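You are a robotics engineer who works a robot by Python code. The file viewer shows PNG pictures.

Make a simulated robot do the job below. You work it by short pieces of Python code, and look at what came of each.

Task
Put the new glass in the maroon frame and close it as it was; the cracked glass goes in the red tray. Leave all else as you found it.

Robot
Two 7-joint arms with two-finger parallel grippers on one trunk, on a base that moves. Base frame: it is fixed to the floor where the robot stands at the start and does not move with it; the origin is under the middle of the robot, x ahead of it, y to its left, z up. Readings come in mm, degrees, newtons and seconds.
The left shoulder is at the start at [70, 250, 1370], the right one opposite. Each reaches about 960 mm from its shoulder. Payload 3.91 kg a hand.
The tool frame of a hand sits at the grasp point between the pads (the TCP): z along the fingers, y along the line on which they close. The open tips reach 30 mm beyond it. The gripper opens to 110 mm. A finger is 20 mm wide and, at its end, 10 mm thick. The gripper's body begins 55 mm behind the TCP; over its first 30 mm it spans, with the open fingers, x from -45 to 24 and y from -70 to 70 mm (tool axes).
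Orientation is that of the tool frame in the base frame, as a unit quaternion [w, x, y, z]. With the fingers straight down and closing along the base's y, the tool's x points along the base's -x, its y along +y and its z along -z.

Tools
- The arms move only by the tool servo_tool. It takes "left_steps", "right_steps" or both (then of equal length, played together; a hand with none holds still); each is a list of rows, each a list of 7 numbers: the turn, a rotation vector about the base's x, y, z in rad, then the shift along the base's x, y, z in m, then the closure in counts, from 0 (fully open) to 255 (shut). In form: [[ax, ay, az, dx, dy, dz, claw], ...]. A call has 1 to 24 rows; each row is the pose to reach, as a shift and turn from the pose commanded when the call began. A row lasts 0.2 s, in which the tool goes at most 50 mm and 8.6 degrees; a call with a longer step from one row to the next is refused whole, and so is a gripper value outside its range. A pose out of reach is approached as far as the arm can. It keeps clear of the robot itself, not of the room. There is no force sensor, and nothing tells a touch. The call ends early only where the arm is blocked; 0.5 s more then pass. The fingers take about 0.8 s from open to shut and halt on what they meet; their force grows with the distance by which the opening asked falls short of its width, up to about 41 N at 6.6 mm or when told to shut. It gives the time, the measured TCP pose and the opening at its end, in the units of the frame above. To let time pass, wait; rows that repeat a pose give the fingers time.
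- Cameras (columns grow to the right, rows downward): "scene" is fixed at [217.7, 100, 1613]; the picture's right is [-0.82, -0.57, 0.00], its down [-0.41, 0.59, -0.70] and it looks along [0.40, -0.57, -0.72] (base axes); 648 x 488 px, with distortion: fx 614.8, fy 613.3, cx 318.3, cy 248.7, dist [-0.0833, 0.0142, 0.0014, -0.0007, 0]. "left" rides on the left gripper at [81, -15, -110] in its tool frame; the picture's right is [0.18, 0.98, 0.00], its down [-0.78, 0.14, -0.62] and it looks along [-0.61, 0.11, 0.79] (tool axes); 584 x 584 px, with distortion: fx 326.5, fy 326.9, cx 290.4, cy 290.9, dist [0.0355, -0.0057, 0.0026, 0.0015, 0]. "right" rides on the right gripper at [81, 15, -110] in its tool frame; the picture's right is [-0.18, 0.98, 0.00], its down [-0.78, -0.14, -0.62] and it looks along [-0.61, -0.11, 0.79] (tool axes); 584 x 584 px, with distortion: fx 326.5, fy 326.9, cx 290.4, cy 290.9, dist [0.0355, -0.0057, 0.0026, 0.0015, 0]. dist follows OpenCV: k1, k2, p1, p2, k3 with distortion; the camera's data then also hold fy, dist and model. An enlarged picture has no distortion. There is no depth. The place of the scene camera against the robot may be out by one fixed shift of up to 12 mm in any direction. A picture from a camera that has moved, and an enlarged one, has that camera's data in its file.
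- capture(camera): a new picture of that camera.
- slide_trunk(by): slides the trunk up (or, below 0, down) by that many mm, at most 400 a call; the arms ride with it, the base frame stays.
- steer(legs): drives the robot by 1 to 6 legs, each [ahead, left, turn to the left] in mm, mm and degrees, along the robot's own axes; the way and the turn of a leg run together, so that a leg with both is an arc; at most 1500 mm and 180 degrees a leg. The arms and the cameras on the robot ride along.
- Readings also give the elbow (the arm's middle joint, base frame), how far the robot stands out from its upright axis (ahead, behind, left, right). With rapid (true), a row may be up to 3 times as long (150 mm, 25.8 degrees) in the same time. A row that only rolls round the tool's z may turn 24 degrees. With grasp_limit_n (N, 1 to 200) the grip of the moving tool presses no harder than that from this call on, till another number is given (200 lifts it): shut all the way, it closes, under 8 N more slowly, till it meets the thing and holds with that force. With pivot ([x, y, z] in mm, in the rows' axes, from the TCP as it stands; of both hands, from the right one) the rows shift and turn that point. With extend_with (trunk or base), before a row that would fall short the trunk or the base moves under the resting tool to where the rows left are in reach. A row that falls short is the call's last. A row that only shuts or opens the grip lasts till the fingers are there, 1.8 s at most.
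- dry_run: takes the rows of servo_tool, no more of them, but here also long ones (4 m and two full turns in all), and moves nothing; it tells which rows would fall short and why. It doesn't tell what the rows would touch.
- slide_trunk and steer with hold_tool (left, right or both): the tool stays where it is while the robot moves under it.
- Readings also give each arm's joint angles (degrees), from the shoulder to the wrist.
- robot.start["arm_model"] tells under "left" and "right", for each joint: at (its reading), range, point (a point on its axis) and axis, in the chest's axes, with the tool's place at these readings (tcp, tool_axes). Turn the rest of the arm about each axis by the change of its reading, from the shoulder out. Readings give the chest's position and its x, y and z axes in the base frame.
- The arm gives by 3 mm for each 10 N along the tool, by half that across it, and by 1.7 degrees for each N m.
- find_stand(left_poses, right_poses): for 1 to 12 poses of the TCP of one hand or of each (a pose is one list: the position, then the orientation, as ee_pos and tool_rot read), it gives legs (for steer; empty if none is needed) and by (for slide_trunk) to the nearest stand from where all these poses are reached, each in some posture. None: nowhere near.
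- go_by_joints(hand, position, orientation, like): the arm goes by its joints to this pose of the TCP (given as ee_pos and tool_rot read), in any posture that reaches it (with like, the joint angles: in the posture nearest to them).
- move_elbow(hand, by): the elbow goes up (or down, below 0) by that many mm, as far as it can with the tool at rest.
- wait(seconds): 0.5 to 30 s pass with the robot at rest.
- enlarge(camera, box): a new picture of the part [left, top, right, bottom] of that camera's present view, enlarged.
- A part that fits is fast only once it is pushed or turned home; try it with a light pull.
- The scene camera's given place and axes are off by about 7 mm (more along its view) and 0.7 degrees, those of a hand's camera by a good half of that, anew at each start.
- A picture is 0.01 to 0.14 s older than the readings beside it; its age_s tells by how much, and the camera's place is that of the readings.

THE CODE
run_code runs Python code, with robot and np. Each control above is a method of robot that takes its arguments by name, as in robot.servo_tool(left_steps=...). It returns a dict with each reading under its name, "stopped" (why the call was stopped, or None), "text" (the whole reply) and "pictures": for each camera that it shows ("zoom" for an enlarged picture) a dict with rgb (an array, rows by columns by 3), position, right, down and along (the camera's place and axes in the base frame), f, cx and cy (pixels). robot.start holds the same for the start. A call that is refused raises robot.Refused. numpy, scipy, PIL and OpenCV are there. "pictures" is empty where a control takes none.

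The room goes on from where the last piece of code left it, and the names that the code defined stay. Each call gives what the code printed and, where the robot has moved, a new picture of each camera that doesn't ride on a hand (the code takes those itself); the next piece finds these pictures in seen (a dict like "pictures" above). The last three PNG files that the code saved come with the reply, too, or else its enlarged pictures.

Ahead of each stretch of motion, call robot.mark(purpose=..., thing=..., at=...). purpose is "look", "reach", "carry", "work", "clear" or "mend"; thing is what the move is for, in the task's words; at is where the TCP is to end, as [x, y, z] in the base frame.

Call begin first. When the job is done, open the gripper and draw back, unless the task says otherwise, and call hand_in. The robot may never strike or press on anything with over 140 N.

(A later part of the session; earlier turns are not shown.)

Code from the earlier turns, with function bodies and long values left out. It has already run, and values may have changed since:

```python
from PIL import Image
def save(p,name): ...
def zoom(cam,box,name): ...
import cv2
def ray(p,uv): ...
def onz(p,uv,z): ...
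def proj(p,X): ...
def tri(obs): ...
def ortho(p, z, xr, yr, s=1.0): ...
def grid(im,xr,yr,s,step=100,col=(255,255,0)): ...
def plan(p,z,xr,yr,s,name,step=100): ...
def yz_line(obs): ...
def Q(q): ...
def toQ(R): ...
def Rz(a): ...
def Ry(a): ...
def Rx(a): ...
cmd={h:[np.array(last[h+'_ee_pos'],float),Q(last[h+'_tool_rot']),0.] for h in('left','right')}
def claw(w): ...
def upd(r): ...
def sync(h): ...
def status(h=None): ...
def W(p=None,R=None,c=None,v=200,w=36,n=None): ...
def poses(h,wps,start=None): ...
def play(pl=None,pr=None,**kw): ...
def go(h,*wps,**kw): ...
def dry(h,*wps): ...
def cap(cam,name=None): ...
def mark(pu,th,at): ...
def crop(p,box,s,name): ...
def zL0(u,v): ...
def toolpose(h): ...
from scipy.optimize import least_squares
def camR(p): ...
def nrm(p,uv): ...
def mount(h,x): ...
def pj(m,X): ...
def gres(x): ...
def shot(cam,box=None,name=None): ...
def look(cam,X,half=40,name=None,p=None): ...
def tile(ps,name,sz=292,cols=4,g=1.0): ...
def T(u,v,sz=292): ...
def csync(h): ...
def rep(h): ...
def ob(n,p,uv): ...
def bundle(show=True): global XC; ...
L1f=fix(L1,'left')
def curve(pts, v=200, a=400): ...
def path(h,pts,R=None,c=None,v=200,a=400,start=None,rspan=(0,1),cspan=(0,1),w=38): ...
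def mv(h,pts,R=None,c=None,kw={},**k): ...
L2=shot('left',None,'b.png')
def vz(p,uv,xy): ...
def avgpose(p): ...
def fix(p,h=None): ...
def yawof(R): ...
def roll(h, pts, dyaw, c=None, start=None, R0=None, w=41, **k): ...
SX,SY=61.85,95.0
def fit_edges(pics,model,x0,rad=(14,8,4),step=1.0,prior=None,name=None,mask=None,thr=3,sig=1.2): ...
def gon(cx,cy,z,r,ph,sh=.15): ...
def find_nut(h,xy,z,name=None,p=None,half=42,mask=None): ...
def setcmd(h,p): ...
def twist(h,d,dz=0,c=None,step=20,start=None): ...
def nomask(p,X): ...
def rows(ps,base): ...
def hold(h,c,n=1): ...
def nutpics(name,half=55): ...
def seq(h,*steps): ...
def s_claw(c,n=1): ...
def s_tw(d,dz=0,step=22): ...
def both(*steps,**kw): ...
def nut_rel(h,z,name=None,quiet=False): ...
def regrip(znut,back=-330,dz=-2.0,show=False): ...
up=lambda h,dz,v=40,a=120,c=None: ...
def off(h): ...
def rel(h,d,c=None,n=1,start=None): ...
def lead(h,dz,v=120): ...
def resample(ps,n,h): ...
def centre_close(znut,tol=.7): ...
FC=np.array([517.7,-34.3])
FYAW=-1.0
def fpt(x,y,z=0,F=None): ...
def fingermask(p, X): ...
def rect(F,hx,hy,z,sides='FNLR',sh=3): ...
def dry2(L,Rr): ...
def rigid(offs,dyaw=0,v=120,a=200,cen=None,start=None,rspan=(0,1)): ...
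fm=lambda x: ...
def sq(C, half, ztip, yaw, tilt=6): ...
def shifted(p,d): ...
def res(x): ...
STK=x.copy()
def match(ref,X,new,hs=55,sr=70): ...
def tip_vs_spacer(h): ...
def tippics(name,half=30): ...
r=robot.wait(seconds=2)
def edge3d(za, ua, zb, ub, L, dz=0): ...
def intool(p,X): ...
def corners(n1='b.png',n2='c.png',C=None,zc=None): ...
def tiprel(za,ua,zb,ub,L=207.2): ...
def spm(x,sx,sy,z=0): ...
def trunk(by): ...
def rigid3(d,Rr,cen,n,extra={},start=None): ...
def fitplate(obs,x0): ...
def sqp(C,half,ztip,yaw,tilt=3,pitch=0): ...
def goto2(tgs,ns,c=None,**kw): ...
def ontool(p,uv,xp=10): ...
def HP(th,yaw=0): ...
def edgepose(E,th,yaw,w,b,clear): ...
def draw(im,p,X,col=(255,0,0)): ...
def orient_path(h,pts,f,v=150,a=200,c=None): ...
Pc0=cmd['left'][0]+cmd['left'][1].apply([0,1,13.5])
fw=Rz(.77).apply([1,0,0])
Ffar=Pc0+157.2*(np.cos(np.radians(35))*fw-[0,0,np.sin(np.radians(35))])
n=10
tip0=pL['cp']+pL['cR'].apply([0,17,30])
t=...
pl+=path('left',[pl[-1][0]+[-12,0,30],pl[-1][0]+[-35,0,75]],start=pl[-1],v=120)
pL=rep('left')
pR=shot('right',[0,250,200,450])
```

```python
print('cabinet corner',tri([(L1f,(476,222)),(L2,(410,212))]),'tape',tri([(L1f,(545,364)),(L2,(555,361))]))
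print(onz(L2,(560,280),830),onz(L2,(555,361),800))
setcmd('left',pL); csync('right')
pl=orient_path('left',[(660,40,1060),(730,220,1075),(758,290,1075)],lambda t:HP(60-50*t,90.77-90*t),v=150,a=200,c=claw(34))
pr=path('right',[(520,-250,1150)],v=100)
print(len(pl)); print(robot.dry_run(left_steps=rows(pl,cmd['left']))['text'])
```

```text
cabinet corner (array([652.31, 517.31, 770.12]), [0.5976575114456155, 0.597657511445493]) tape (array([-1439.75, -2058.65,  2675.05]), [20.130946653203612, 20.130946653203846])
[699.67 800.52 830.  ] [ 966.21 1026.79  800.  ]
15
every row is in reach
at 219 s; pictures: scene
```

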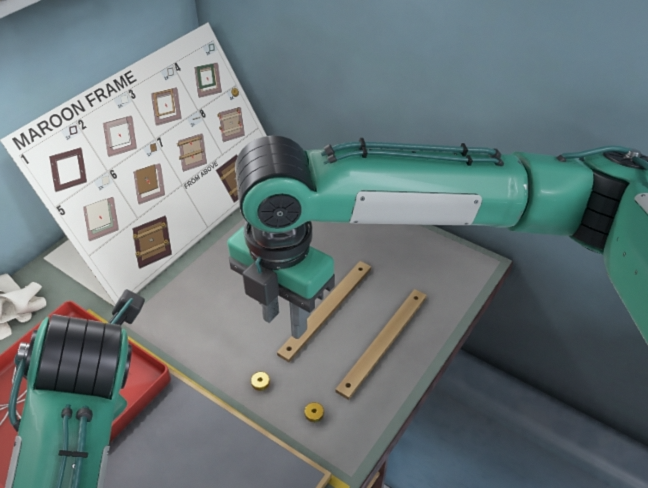

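```python
mark('reach','new glass',(758,349,918))
play(pl,resample(pr,len(pl),'right'))
r=robot.steer(legs=[[0,130,0]]); upd(r); print(r['stopped'],r['robot x, y, heading'])
trunk(-110)
csync('left');csync('right')
pL=rep('left'); pR=rep('right'); tile([pL,pR],'a.png',584,2,1.1); status()
```

```text
Traceback (most recent call last):
  File "code109", line 3, in <module>
    play(pl,resample(pr,len(pl),'right'))
    ~~~~^^^^^^^^^^^^^^^^^^^^^^^^^^^^^^^^^
  File "code9", line 42, in play
    r=robot.servo_tool(**a,**kw); upd(r)
Refused: row 6 steps farther than a row can; nothing moved
at 219 s; pictures: scene
```

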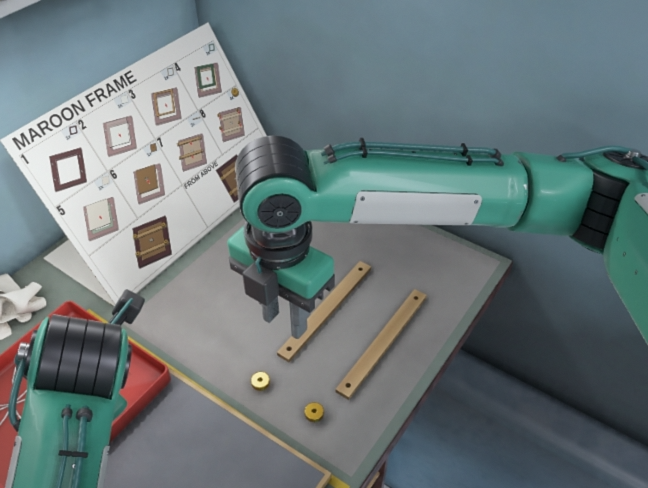

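```python
pl=resample(pl,20,'left')
play(pl,resample(pr,len(pl),'right'))
r=robot.steer(legs=[[0,130,0]]); upd(r); print(r['stopped'],r['robot x, y, heading'])
trunk(-110)
csync('left');csync('right')
pL=rep('left'); pR=rep('right'); tile([pL,pR],'a.png',584,2,1.1); status()
```

```text
None [0.9, 249.4, 0.2]
left cam [759.44 421.39 965.98] cam-cmd [0. 0. 0.] read-cmd [-0.14  0.91  0.62] rot [0. 0. 0.] w 33.7 j [53.6, 21.6, -30.6, 47.6, 116.3, -83.9, 4.3] t 227.4
right cam [ 519.51 -121.35 1040.42] cam-cmd [0. 0. 0.] read-cmd [-0.71  0.05 -0.82] rot [0. 0. 0.] w 31.7 j [64.8, 64.2, -54.6, 112.8, 84.4, -105.2, -45.5] t 227.4
left pos [759.3, 422.3, 966.6] err [-0.14  0.91  0.62] roterr [-0.03 -0.05 -0.03] w 33.7 j [53.6, 21.6, -30.6, 47.6, 116.3, -83.9, 4.3] elb [383.6, 635.7, 996.7]
right pos [518.8, -121.3, 1039.6] err [-0.71  0.05 -0.82] roterr [-0.   -0.03  0.  ] w 31.7 j [64.8, 64.2, -54.6, 112.8, 84.4, -105.2, -45.5] elb [243.3, -354.8, 1137.2]
t 227.4 stopped None out [803.0, 290.0, 466.0, 687.0] chest [3.6, 246.3, 1205.0]
at 227 s; pictures: scene, a.png
```

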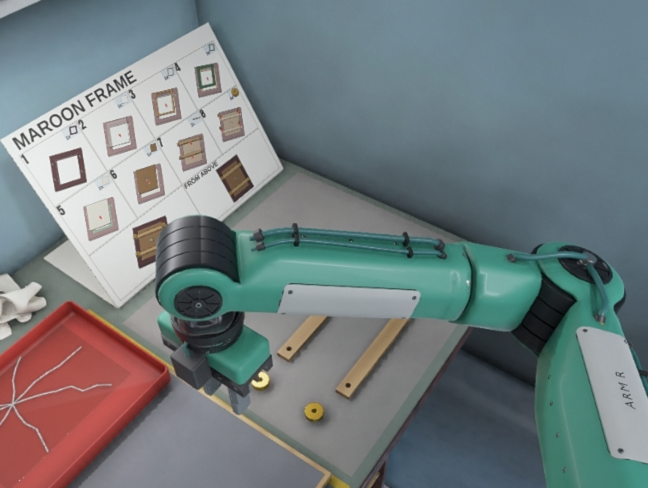

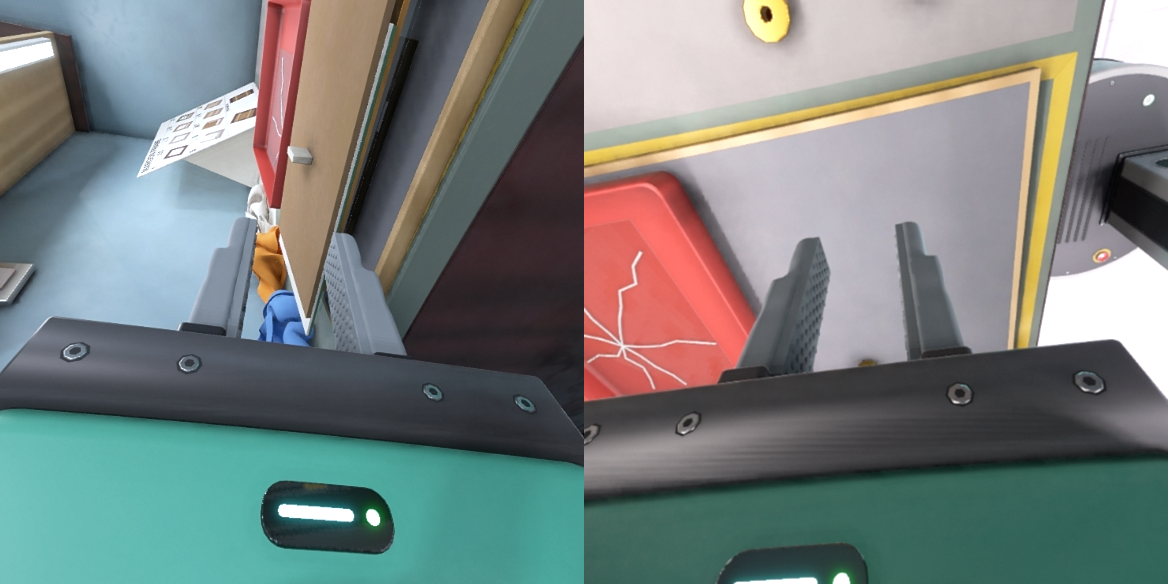

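```python
NG=np.array([758.5,335.2,909.])
pre_p,R=edgepose(NG,10,.85,28,-14,2.2); print(pre_p)
mv('left',[pre_p+[0,22,5],pre_p],R,claw(28),v=80,a=200)
pL=rep('left')
z=shot('left',[280,90,440,250]); im=np.clip(z['rgb']*1.8,0,255).astype('uint8'); raw=im.copy()
xs=np.arange(650,850,4.)
draw(im,z,np.c_[xs,335.2+(xs-758.5)*.015,np.full(len(xs),909)]); draw(im,z,np.c_[xs,315+(xs-758.5)*.015,np.full(len(xs),895.5)],(0,255,0));draw(im,z,np.c_[xs,335.2+(xs-758.5)*.015,np.full(len(xs),921.5)],(0,0,255))
Image.fromarray(np.hstack([im,raw])).save('a.png'); save(pL,'b.png')
print(intool(pL,NG))
```

```text
[757.89 376.48 928.26]
left cam [758.93 375.15 925.65] cam-cmd [ 1.05 -1.33 -2.61] read-cmd [-0.09 -1.08 -2.26] rot [ 0.13  0.31 -0.1 ] w 27.9 j [52.0, 17.1, -31.3, 45.0, 114.2, -81.1, 1.3] t 229.1
[ 0.87  9.37 42.25]
at 229 s; pictures: scene, a.png, b.png
```

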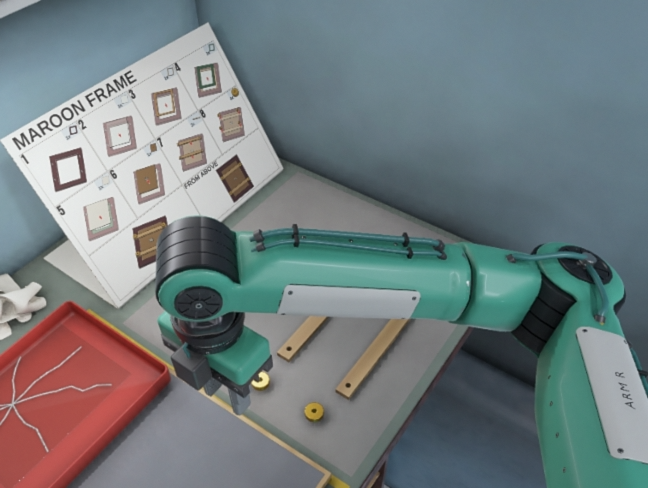

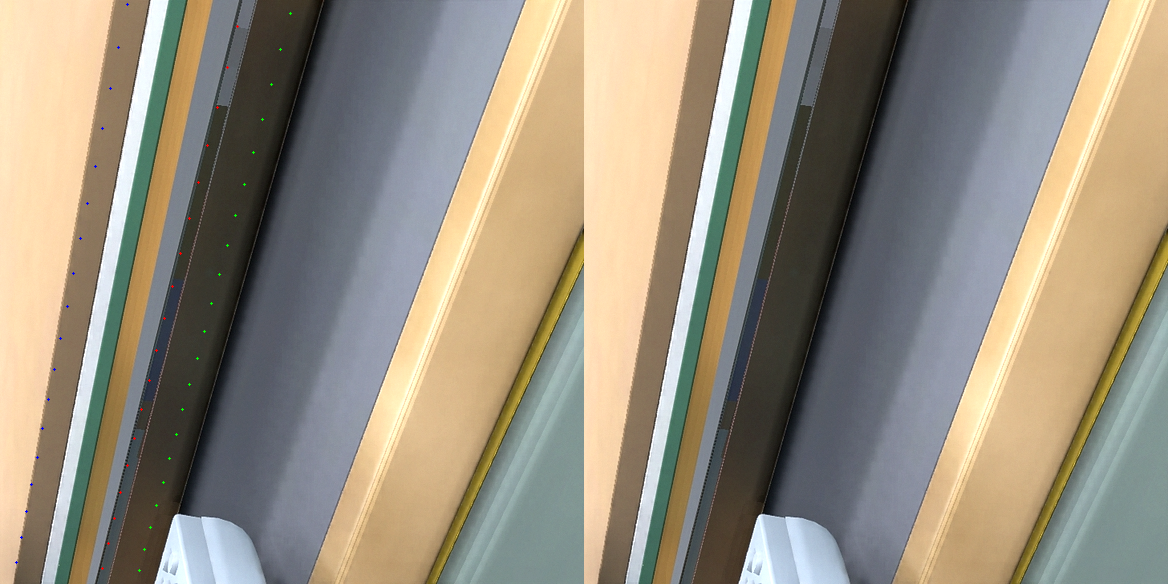

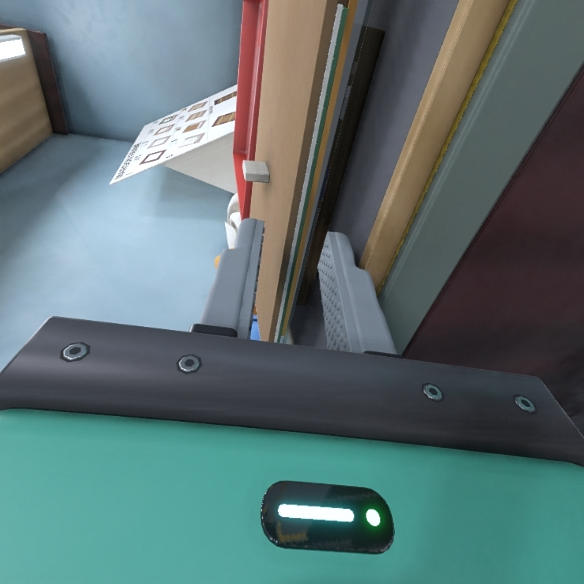

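```python
setcmd('left',pL)
NGm=pL['cp']+pL['cR'].apply(intool(pL,NG)+[0,1.3,0])   # glass edge as this hand measures it
a,Ra=edgepose(NGm,9,.85,28,-7,1.1); b,Rb=edgepose(NGm,9,.85,28,17,1.1)
go('left',W(a,Ra,n=2),W(b,Rb,n=5))
pL=rep('left'); z=shot('left',[240,160,400,320]); tile([pL,z],'a.png',584,2,1.5); print(intool(pL,NGm))
```

```text
left cam [758.21 346.07 923.39] cam-cmd [-0.12 -0.18  0.9 ] read-cmd [-0.73  0.15  1.6 ] rot [ 0.21 -0.3  -0.06] w 28.1 j [51.4, 14.8, -31.1, 45.5, 113.5, -79.1, 1.0] t 230.8
[-0.05 13.77 13.02]
at 231 s; pictures: scene, a.png
```

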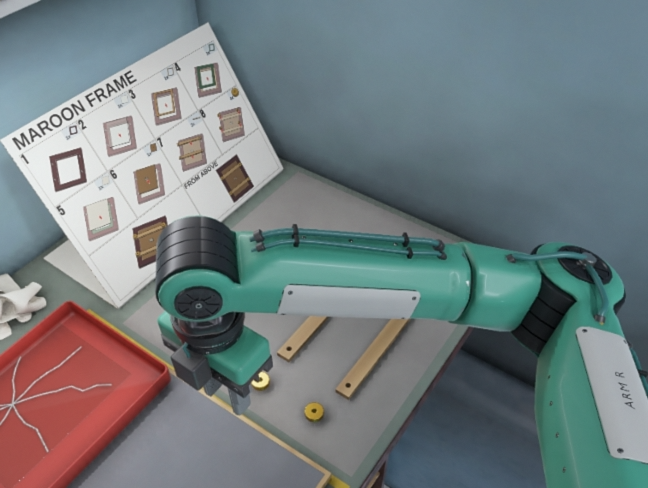

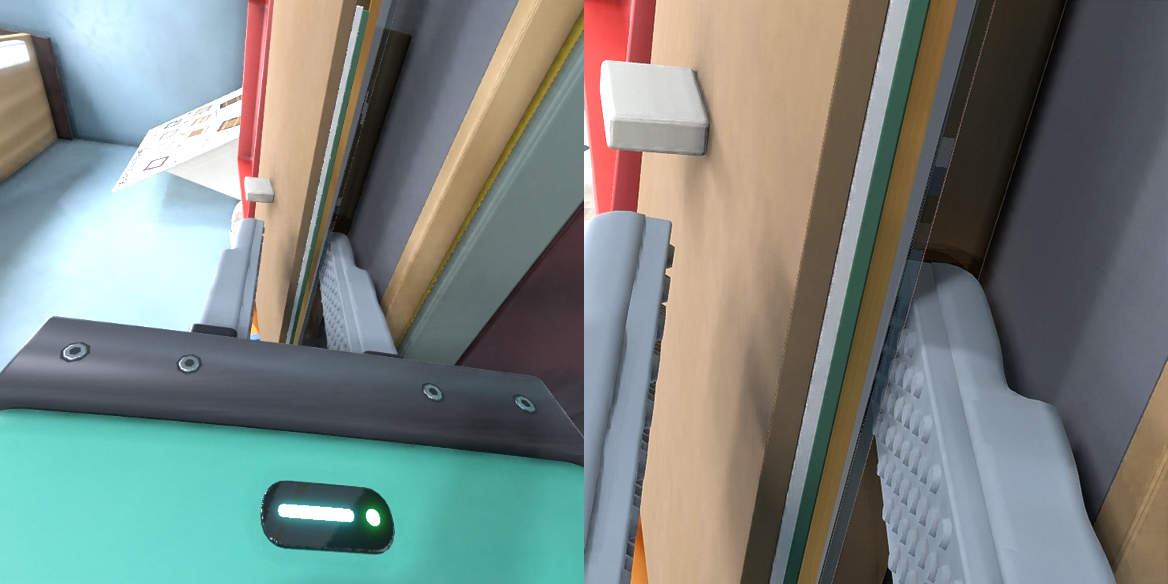

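```python
print('tab top',onz(z,(607-584,100),936.5),'mat corner',onz(pL,(357,6),917.5))
setcmd('left',pL)
Pc0=pL['cp']+pL['cR'].apply([0,14,13]); pl=[]
for k in range(1,4):
    t=k/3; w=28-10.5*t; R=HP(9-4.8*t,.85)
    Pc=Pc0+np.array([0,-.3*t,8.5*t]); pl.append((Pc-R.apply([0,w/2,13]),R,claw(w)))
mark('work','new glass',pl[-1][0])
pl.append((pl[-1][0],pl[-1][1],255))
play(pl,None)
pL=rep('left'); z=shot('left',[240,160,400,320]); tile([pL,z],'a.png',584,2,1.5)
```

```text
tab top [762.16 246.45 936.5 ] mat corner [672.74 327.67 917.5 ]
left cam [757.22 347.19 926.13] cam-cmd [-1.04 -0.31  0.45] read-cmd [-1.15 -0.5   1.33] rot [-0.55  0.6   0.37] w 12.1 j [50.3, 13.7, -28.3, 43.7, 116.6, -80.2, -0.8] t 236.9
at 237 s; pictures: scene, a.png
```

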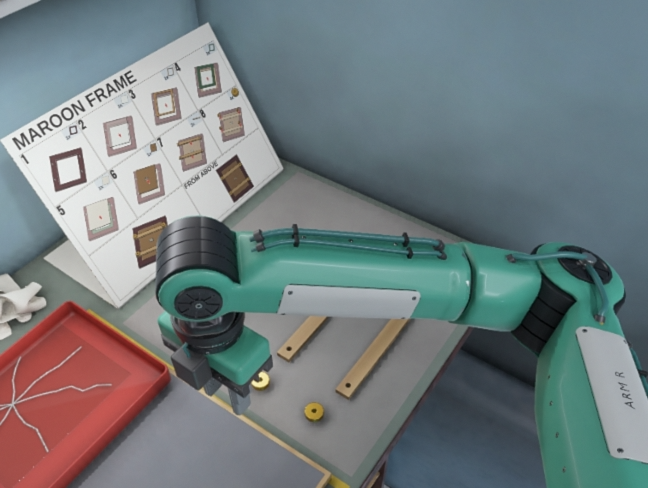

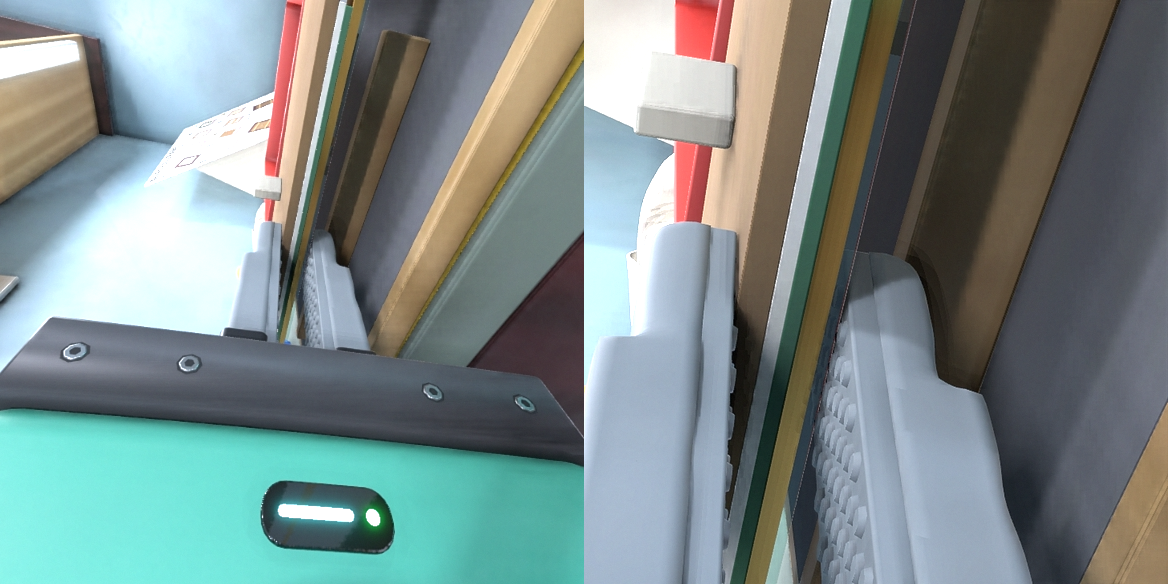

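```python
mark('carry','new glass',(510,330,940))
z0=z
mv('left',[cmd['left'][0]+[0,0,15]],v=20,a=60)
pL=rep('left'); z=shot('left',[240,160,400,320]); tile([pL,z],'a.png',584,2,1.5)
```

```text
left cam [756.46 348.65 939.97] cam-cmd [-1.8   1.14 -0.71] read-cmd [-2.05  1.6   0.03] rot [ 0.28 -0.06  0.27] w 12.1 j [50.5, 14.5, -28.4, 46.4, 115.9, -79.6, 1.2] t 239.1
at 240 s; pictures: scene, a.png
```

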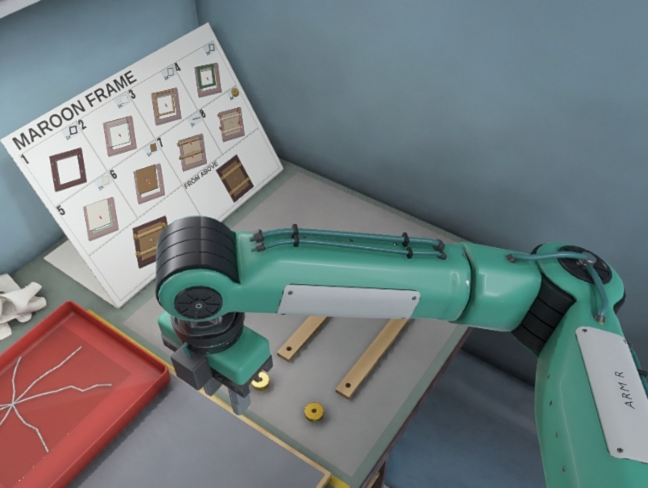

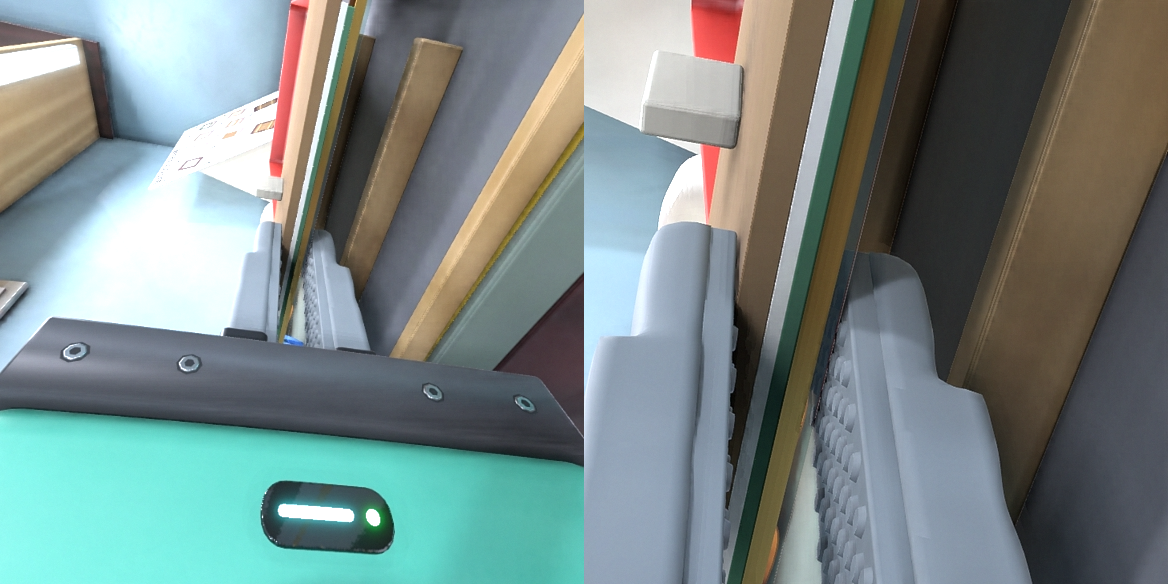

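```python
status()
ps=shot('scene'); pl=shot('left'); pr=shot('right')
save(ps,'a.png') if False else Image.fromarray(ps['rgb']).save('a.png')
Image.fromarray(np.clip(pl['rgb']*1.3,0,255).astype('uint8')).save('b.png')
Image.fromarray(np.clip(pr['rgb']*1.3,0,255).astype('uint8')).save('c.png')
print(pl['cp'],pl['cR'].as_matrix())
```

```text
left pos [756.2, 349.1, 940.7] err [-2.05  1.6   0.03] roterr [ 0.26 -0.04  0.28] w 12.1 j [50.5, 14.5, -28.4, 46.4, 115.9, -79.6, 1.2] elb [385.3, 587.3, 970.5]
right pos [519.4, -120.2, 1039.0] err [-0.11  1.15 -1.42] roterr [-0.   -0.03  0.  ] w 31.7 j [64.7, 64.2, -54.6, 112.8, 84.4, -105.2, -45.5] elb [244.5, -354.9, 1134.7]
t 239.1 stopped None out [801.0, 290.0, 416.0, 687.0] chest [4.6, 246.1, 1205.2]
[756.45 348.65 939.92] [[-1.   -0.    0.02]
 [-0.02  0.08 -1.  ]
 [-0.   -1.   -0.08]]
at 242 s; pictures: a.png, b.png, c.png
```

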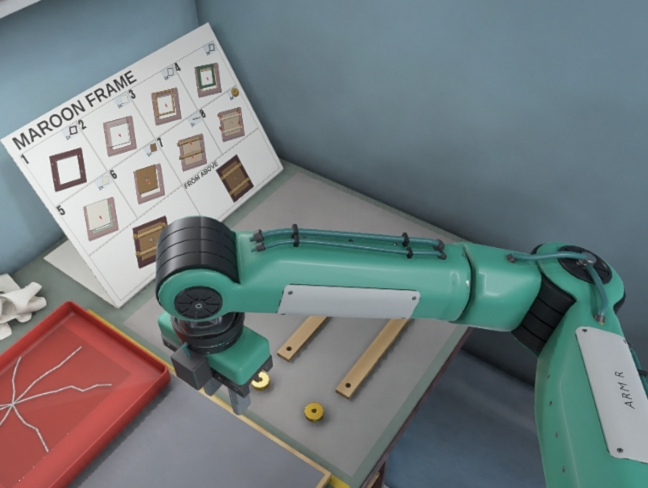

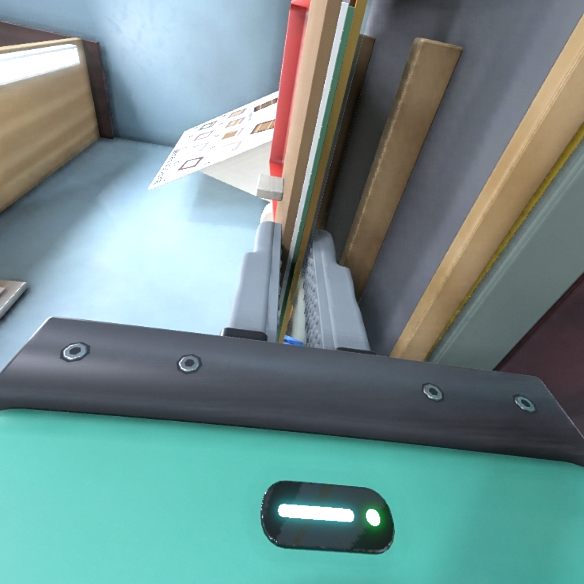

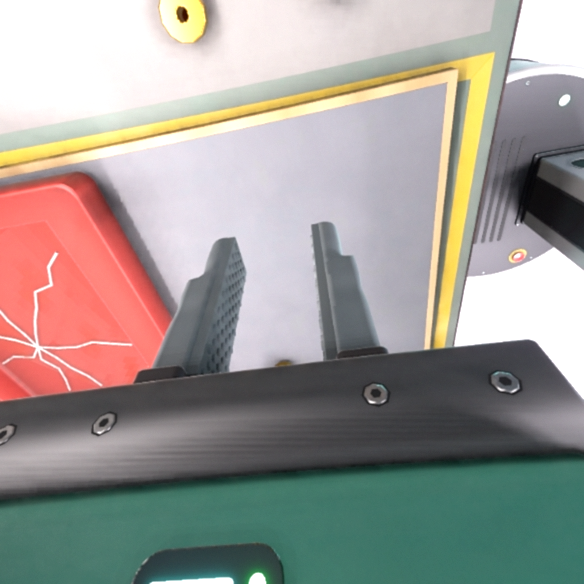

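```python
print(cmd['left'][0],cmd['left'][2], FC, FYAW, STK[10:13])
E0=np.array([509.7,309.5,927+115.5*np.tan(np.radians(6.7))])
R6=HP(6,.3); P6=E0-R6.apply([0,6,13]); print(E0,P6)
dry('left',W(cmd['left'][0]+[0,0,35]),W(P6+[0,0,30],R6),W(P6,R6),W(*edgepose([509.7,309.5,927],24,.3,30,17,.5)))
z=look('left',pl['cp']+pl['cR'].apply([0,0,20]),45,None,pl); 
Image.fromarray(np.clip(z['rgb']*1.4,0,255).astype('uint8')).save('a.png')
```

```text
[758.25 347.5  940.67] 255.0 [517.7 -34.3] -1.0 [503.18 238.48   0.63]
[509.7  309.5  940.57] [509.64 321.8  947.89]
every row is in reach
at 244 s; pictures: scene, a.png
```

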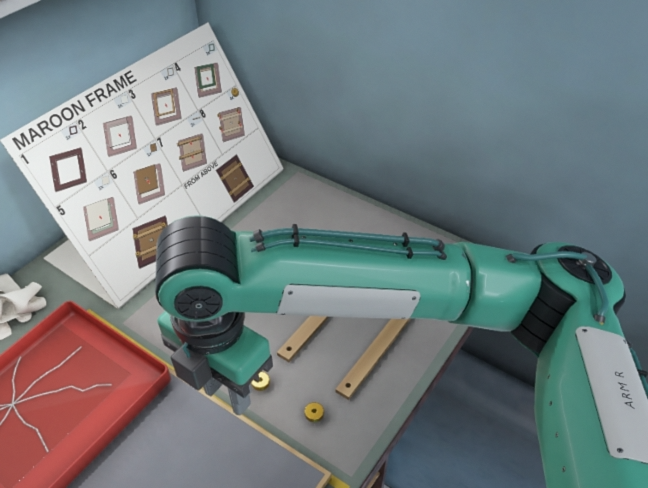

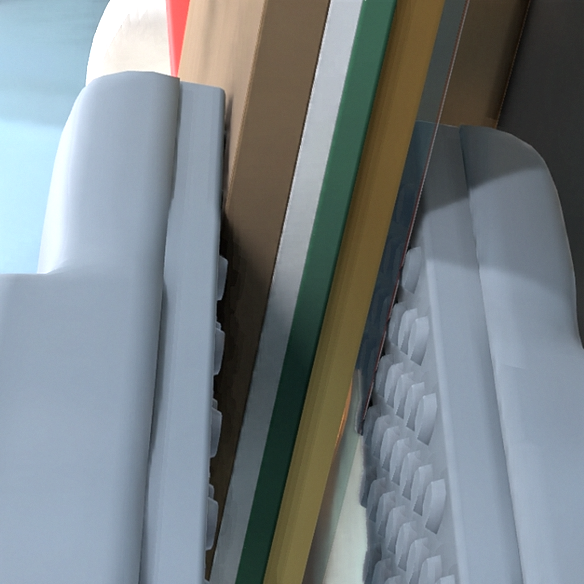

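```python
mark('carry','new glass',P6)
p0=cmd['left'][0].copy()
pts=[np.array([p0[0]-3,p0[1]-2,979]),np.array([P6[0]+12,P6[1],980]),P6+[0,0,22]]
r=mv('left',pts,R6,255,v=120,a=130,rspan=(0.1,0.9))
pl=rep('left')
Image.fromarray(np.clip(pl['rgb']*1.4,0,255).astype('uint8')).save('a.png')
FR0=(503.2,238.7,.55)
im=np.clip(pl['rgb']*1.4,0,255).astype('uint8').copy()
for a,b in rect(FR0,134.85,109.1,916)+rect(FR0,104.5,79.8,916):
    X=np.linspace(a,b,60); X=X[(X-pl['position'])@pl['along']>30]
    if len(X): draw(im,pl,X,(0,255,255))
for sx in(-1,1):
    for sy in(-1,1):
        draw(im,pl,np.linspace(fpt(sx*SX,sy*SY,916,FR0),fpt(sx*SX,sy*SY,939.4,FR0),6),(255,0,0))
Image.fromarray(cv2.resize(im,None,fx=2,fy=2)).save('b.png')
```

```text
left cam [507.71 322.71 969.61] cam-cmd [-1.92  0.9  -0.29] read-cmd [-3.24  0.8   0.41] rot [0.06 0.02 0.03] w 12.1 j [20.6, 33.6, -28.9, 108.5, 111.8, -58.1, 24.8] t 248.4
at 249 s; pictures: scene, a.png, b.png
```

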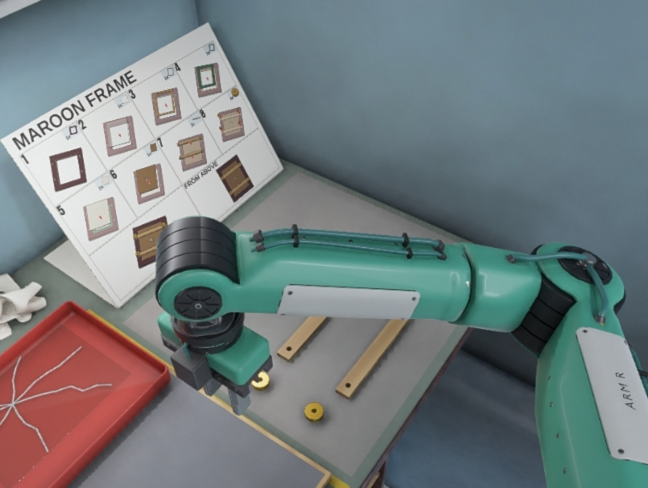

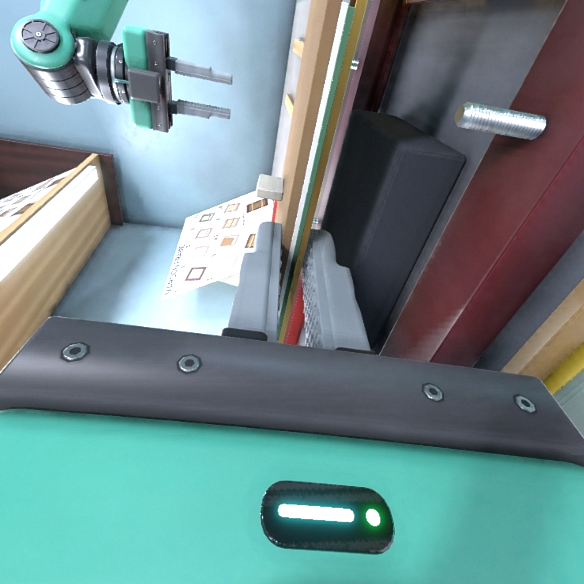

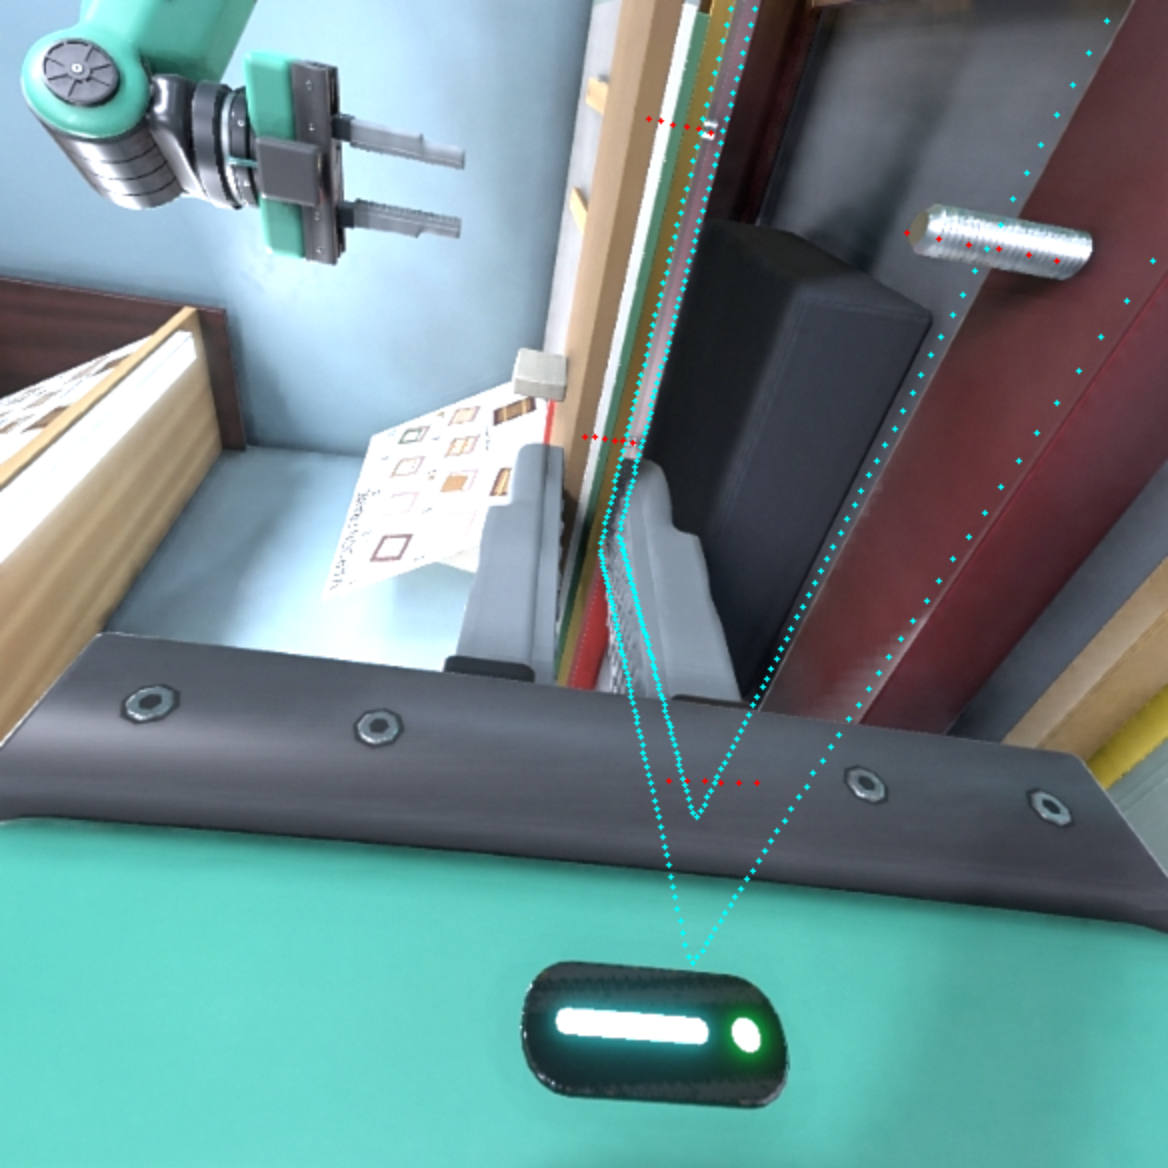

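```python
z1=look('left',fpt(-SX,SY,928,FR0),55,None,pl)
z2=look('left',fpt(-SX,-SY,916,FR0),30,None,pl)
z3=look('left',fpt(SX,-SY,916,FR0),30,None,pl)
tile([z1],'a.png',584,1,1.4); tile([z2,z3],'b.png',584,2,1.4)
print(proj(z1,[fpt(-SX,SY,939.4,FR0),fpt(-SX,SY,916,FR0)]),proj(z2,fpt(-SX,-SY,916,FR0)),proj(z3,fpt(SX,-SY,916,FR0)))
```

```text
[[102.84 257.46]
 [492.48 335.25]] [[300.36 298.08]] [[292.08 298.96]]
at 251 s; pictures: a.png, b.png
```

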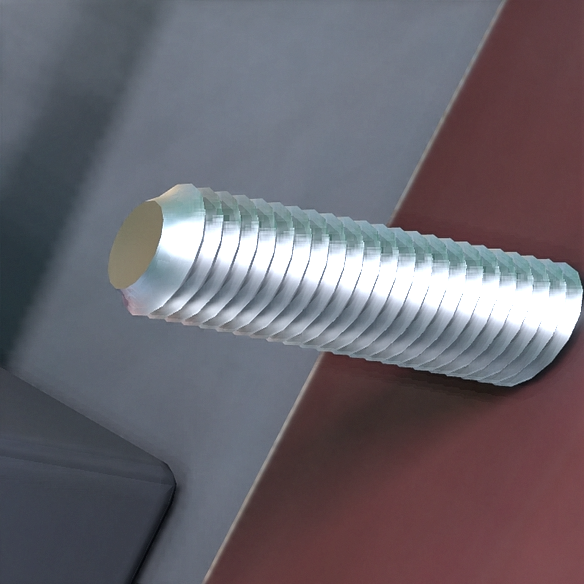

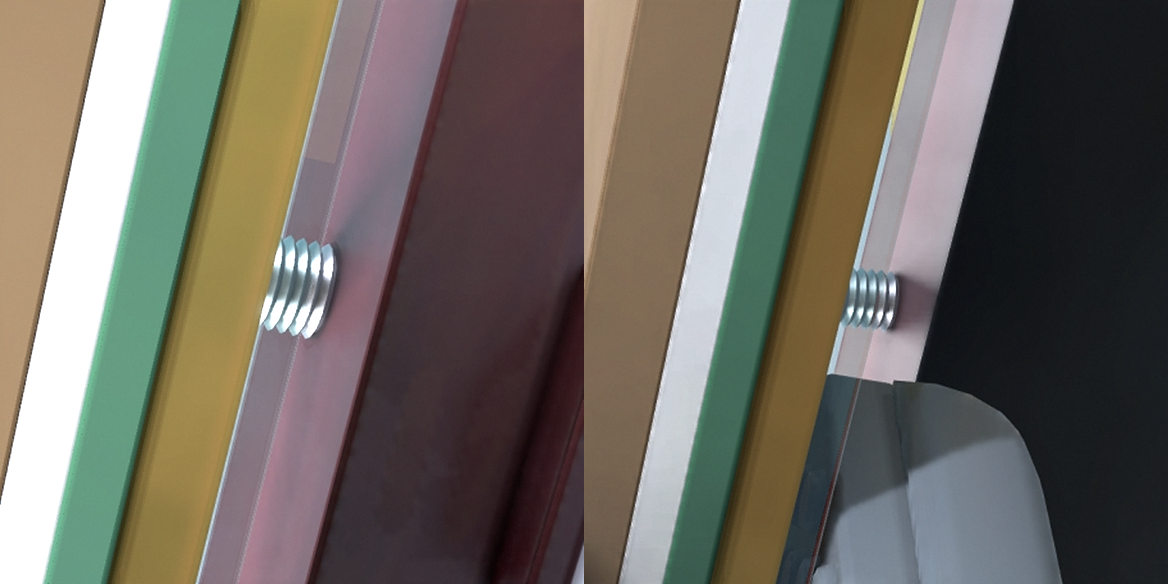

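```python
obs=[(z1,(135,245),fpt(-SX,SY,939.4,FR0)),(z1,(536,323),fpt(-SX,SY,916,FR0)),(z2,(317,291),fpt(-SX,-SY,916,FR0)),(z3,(308,301),fpt(SX,-SY,916,FR0))]
s=least_squares(lambda d:np.concatenate([(proj(p,X-d)[0]-uv)/p['f']*np.linalg.norm(X-p['position']) for p,uv,X in obs]),[0,0,0]); print(s.x,s.fun)
print([ (z['cp'],) for z in (z1,z2,z3)], pl['cp'])
# glass edge in the tool frame and the tab's place
pe=look('left',pl['cp']+pl['cR'].apply([0,0,20]),45,None,pl)
im=np.clip(pe['rgb']*1.4,0,255).astype('uint8').copy()
draw(im,pe,[pe['cp']+pe['cR'].apply([x,6,13]) for x in np.arange(-10,40,1.)])
Image.fromarray(im).save('a.png')
```

```text
[ 0.88 -1.38  0.84] [ 0.28  0.15 -0.18  0.27  0.19 -0.23 -0.35 -0.26]
[(array([507.71, 322.7 , 969.61]),), (array([507.71, 322.7 , 969.61]),), (array([507.71, 322.7 , 969.61]),)] [507.71 322.71 969.61]
at 253 s; pictures: a.png
```

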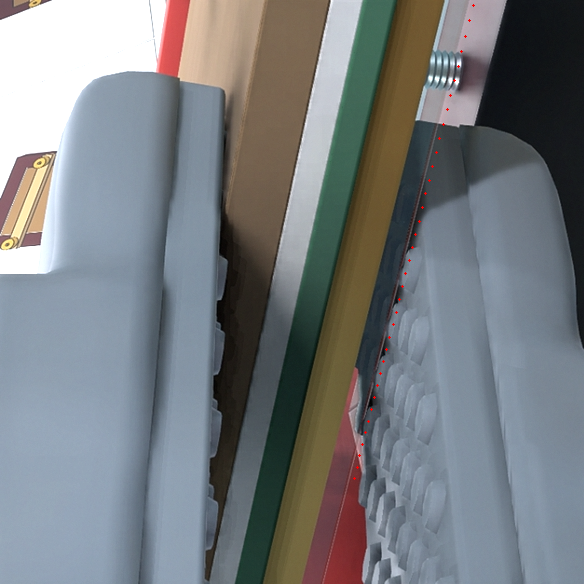

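```python
OFF=np.array([-1.0,-.5,.56])
tb0=look('left',pl['cp']+pl['cR'].apply([-4,-8,91]),25,None,pl)
mark('carry','new glass',P6)
r=mv('left',[P6-OFF+[0,0,-.5]],R6,255,v=25,a=40)
pl=rep('left')
tb1=look('left',pl['cp']+pl['cR'].apply([-4,-8,91]),25,None,pl)
tile([tb0,tb1],'b.png',584,2,1.3)
Image.fromarray(np.clip(pl['rgb']*1.4,0,255).astype('uint8')).save('a.png')
```

```text
left cam [510.45 323.89 946.19] cam-cmd [-0.18  1.59 -0.65] read-cmd [-0.34  2.3   0.27] rot [-0.19  0.04  0.03] w 12.1 j [19.0, 32.7, -28.9, 106.0, 112.3, -58.9, 21.1] t 257.2
at 258 s; pictures: scene, b.png, a.png
```

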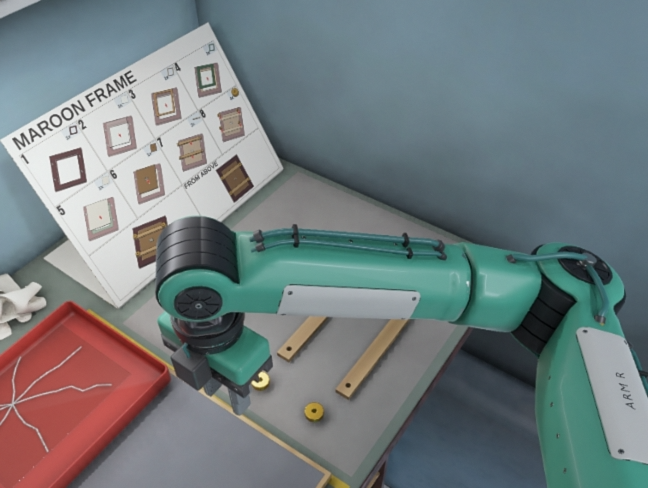

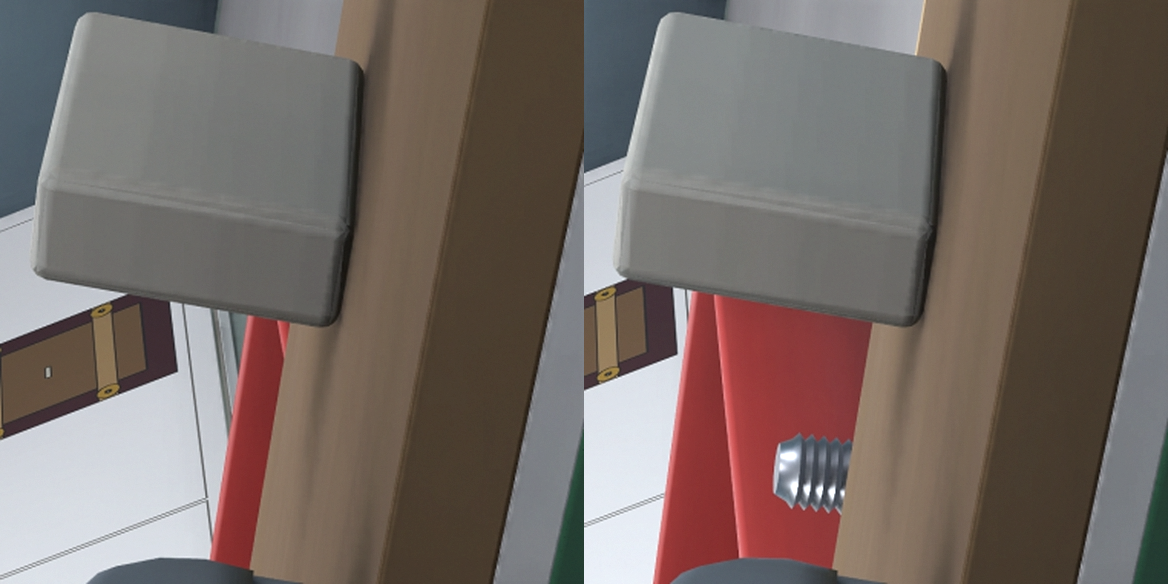

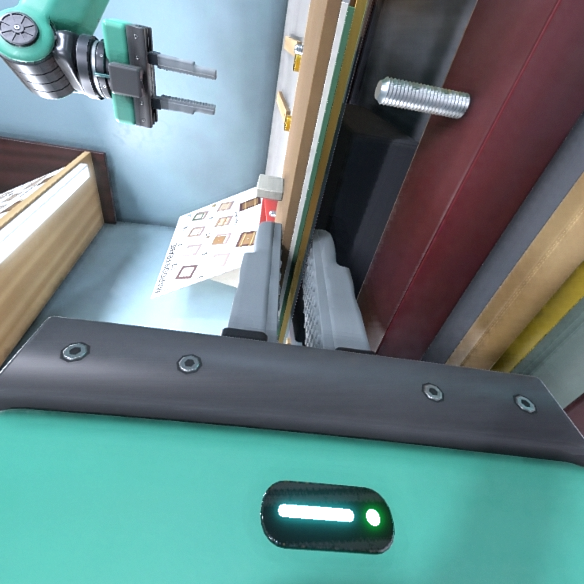

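```python
Ec=cmd['left'][0]+cmd['left'][1].apply([0,6,13]); print(Ec)
mark('carry','new glass',edgepose([Ec[0],310.4,926.2],24,.3,28,17,0)[0])
ps=[]
for w,dz in((16,-1.5),(20,-3.2)):
    p,R=edgepose(Ec+[0,0,dz],6,.3,w,17,0); ps.append((p,R,claw(w)))
n=9
for i in range(1,n+1):
    t=i/n; f=t*t*(3-2*t); w=20 if i<2 else (24 if i<4 else 28)
    E=np.array([Ec[0],Ec[1]+(310.4-Ec[1])*t,Ec[2]-3.2+(926.2-Ec[2]+3.2)*(1-(1-t)**1.3)])
    p,R=edgepose(E,6+18*f,.3,w,17,0); ps.append((p,R,claw(w)))
for p,R,c in ps: print(p,c)
play(ps)
pl=rep('left')
z=look('left',np.array([500,315,925.]),60,None,pl)
tile([z],'b.png',584,1,1.5)
Image.fromarray(np.clip(pl['rgb']*1.4,0,255).astype('uint8')).save('a.png')
```

```text
[510.7  310.   939.51]
[510.64 322.09 947.32] 217.9090909090909
[510.64 321.88 947.61] 208.63636363636363
[510.64 321.81 946.3 ] 208.63636363636363
[510.64 321.23 947.24] 199.36363636363637
[510.64 320.69 946.37] 199.36363636363637
[510.65 319.55 947.56] 190.0909090909091
[510.66 318.71 946.84] 190.0909090909091
[510.66 317.9  946.14] 190.0909090909091
[510.66 317.2  945.45] 190.0909090909091
[510.67 316.73 944.79] 190.0909090909091
[510.67 316.58 944.28] 190.0909090909091
left cam [510.28 316.76 944.83] cam-cmd [-0.38  0.18  0.55] read-cmd [-1.37  0.22  1.42] rot [-0.59 -0.2   0.14] w 28.2 j [27.9, 37.3, -37.2, 110.7, 96.9, -60.0, 37.9] t 260.7
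at 261 s; pictures: scene, b.png, a.png
```

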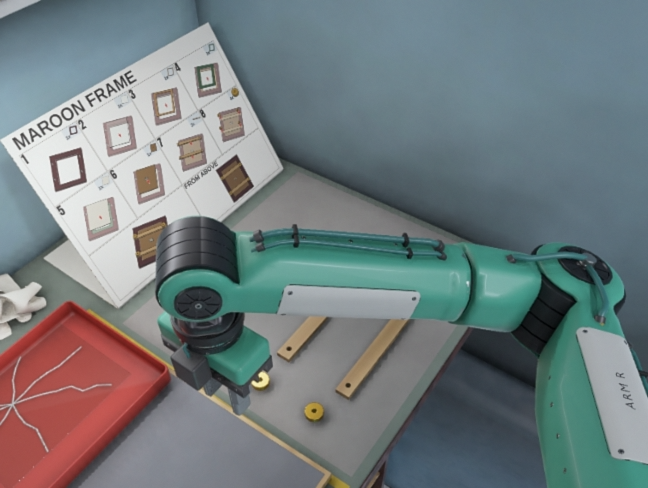

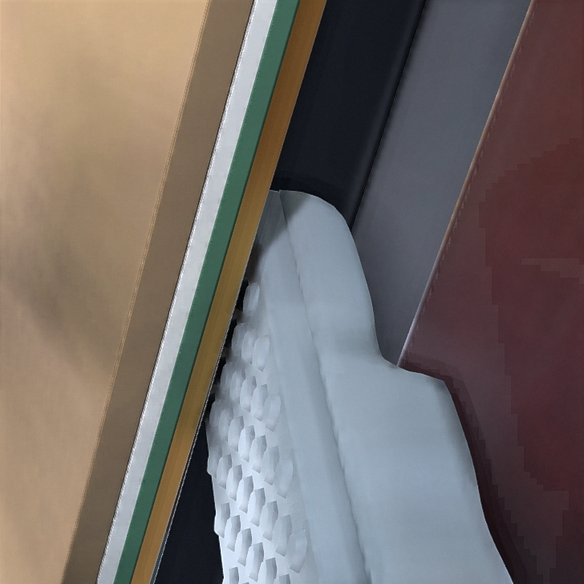

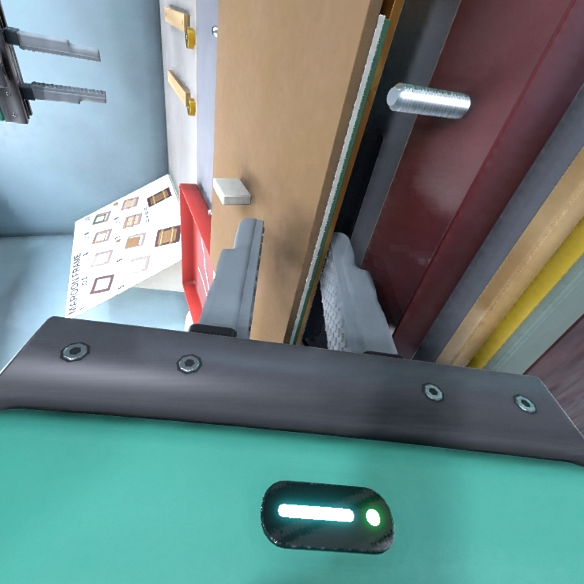

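```python
z1=look('left',fpt(-SX,SY,928,FR0),55,None,pl)
tile([z1],'a.png',584,1,1.4)
print(proj(z1,[fpt(-SX,SY,939.4,FR0),fpt(-SX,SY,916,FR0)]))
z=look('left',np.array([500,315,925.]),60,None,pl)
im=np.clip(z['rgb']*1.5,0,255).astype('uint8').copy()
D=np.array([.9,-1.4,.85])
for zz,col in((927,(255,0,0)),(939.5,(0,255,255))):
    draw(im,z,[np.array([x,310.4+(x-510)*.005,zz])-D for x in np.arange(470,560,2.)],col)
draw(im,z,[z['cp']+z['cR'].apply([10,14.1,s]) for s in np.arange(0,31,5.)],(255,255,0))
draw(im,z,[z['cp']+z['cR'].apply([-10,14.1,s]) for s in np.arange(0,31,5.)],(255,255,0))
Image.fromarray(im).save('b.png')
z2=look('left',np.array([412,310,932.]),45,None,pl); tile([z2],'c.png',584,1,1.5)
```

```text
[[112.33 261.14]
 [467.34 319.17]]
at 261 s; pictures: a.png, b.png, c.png
```

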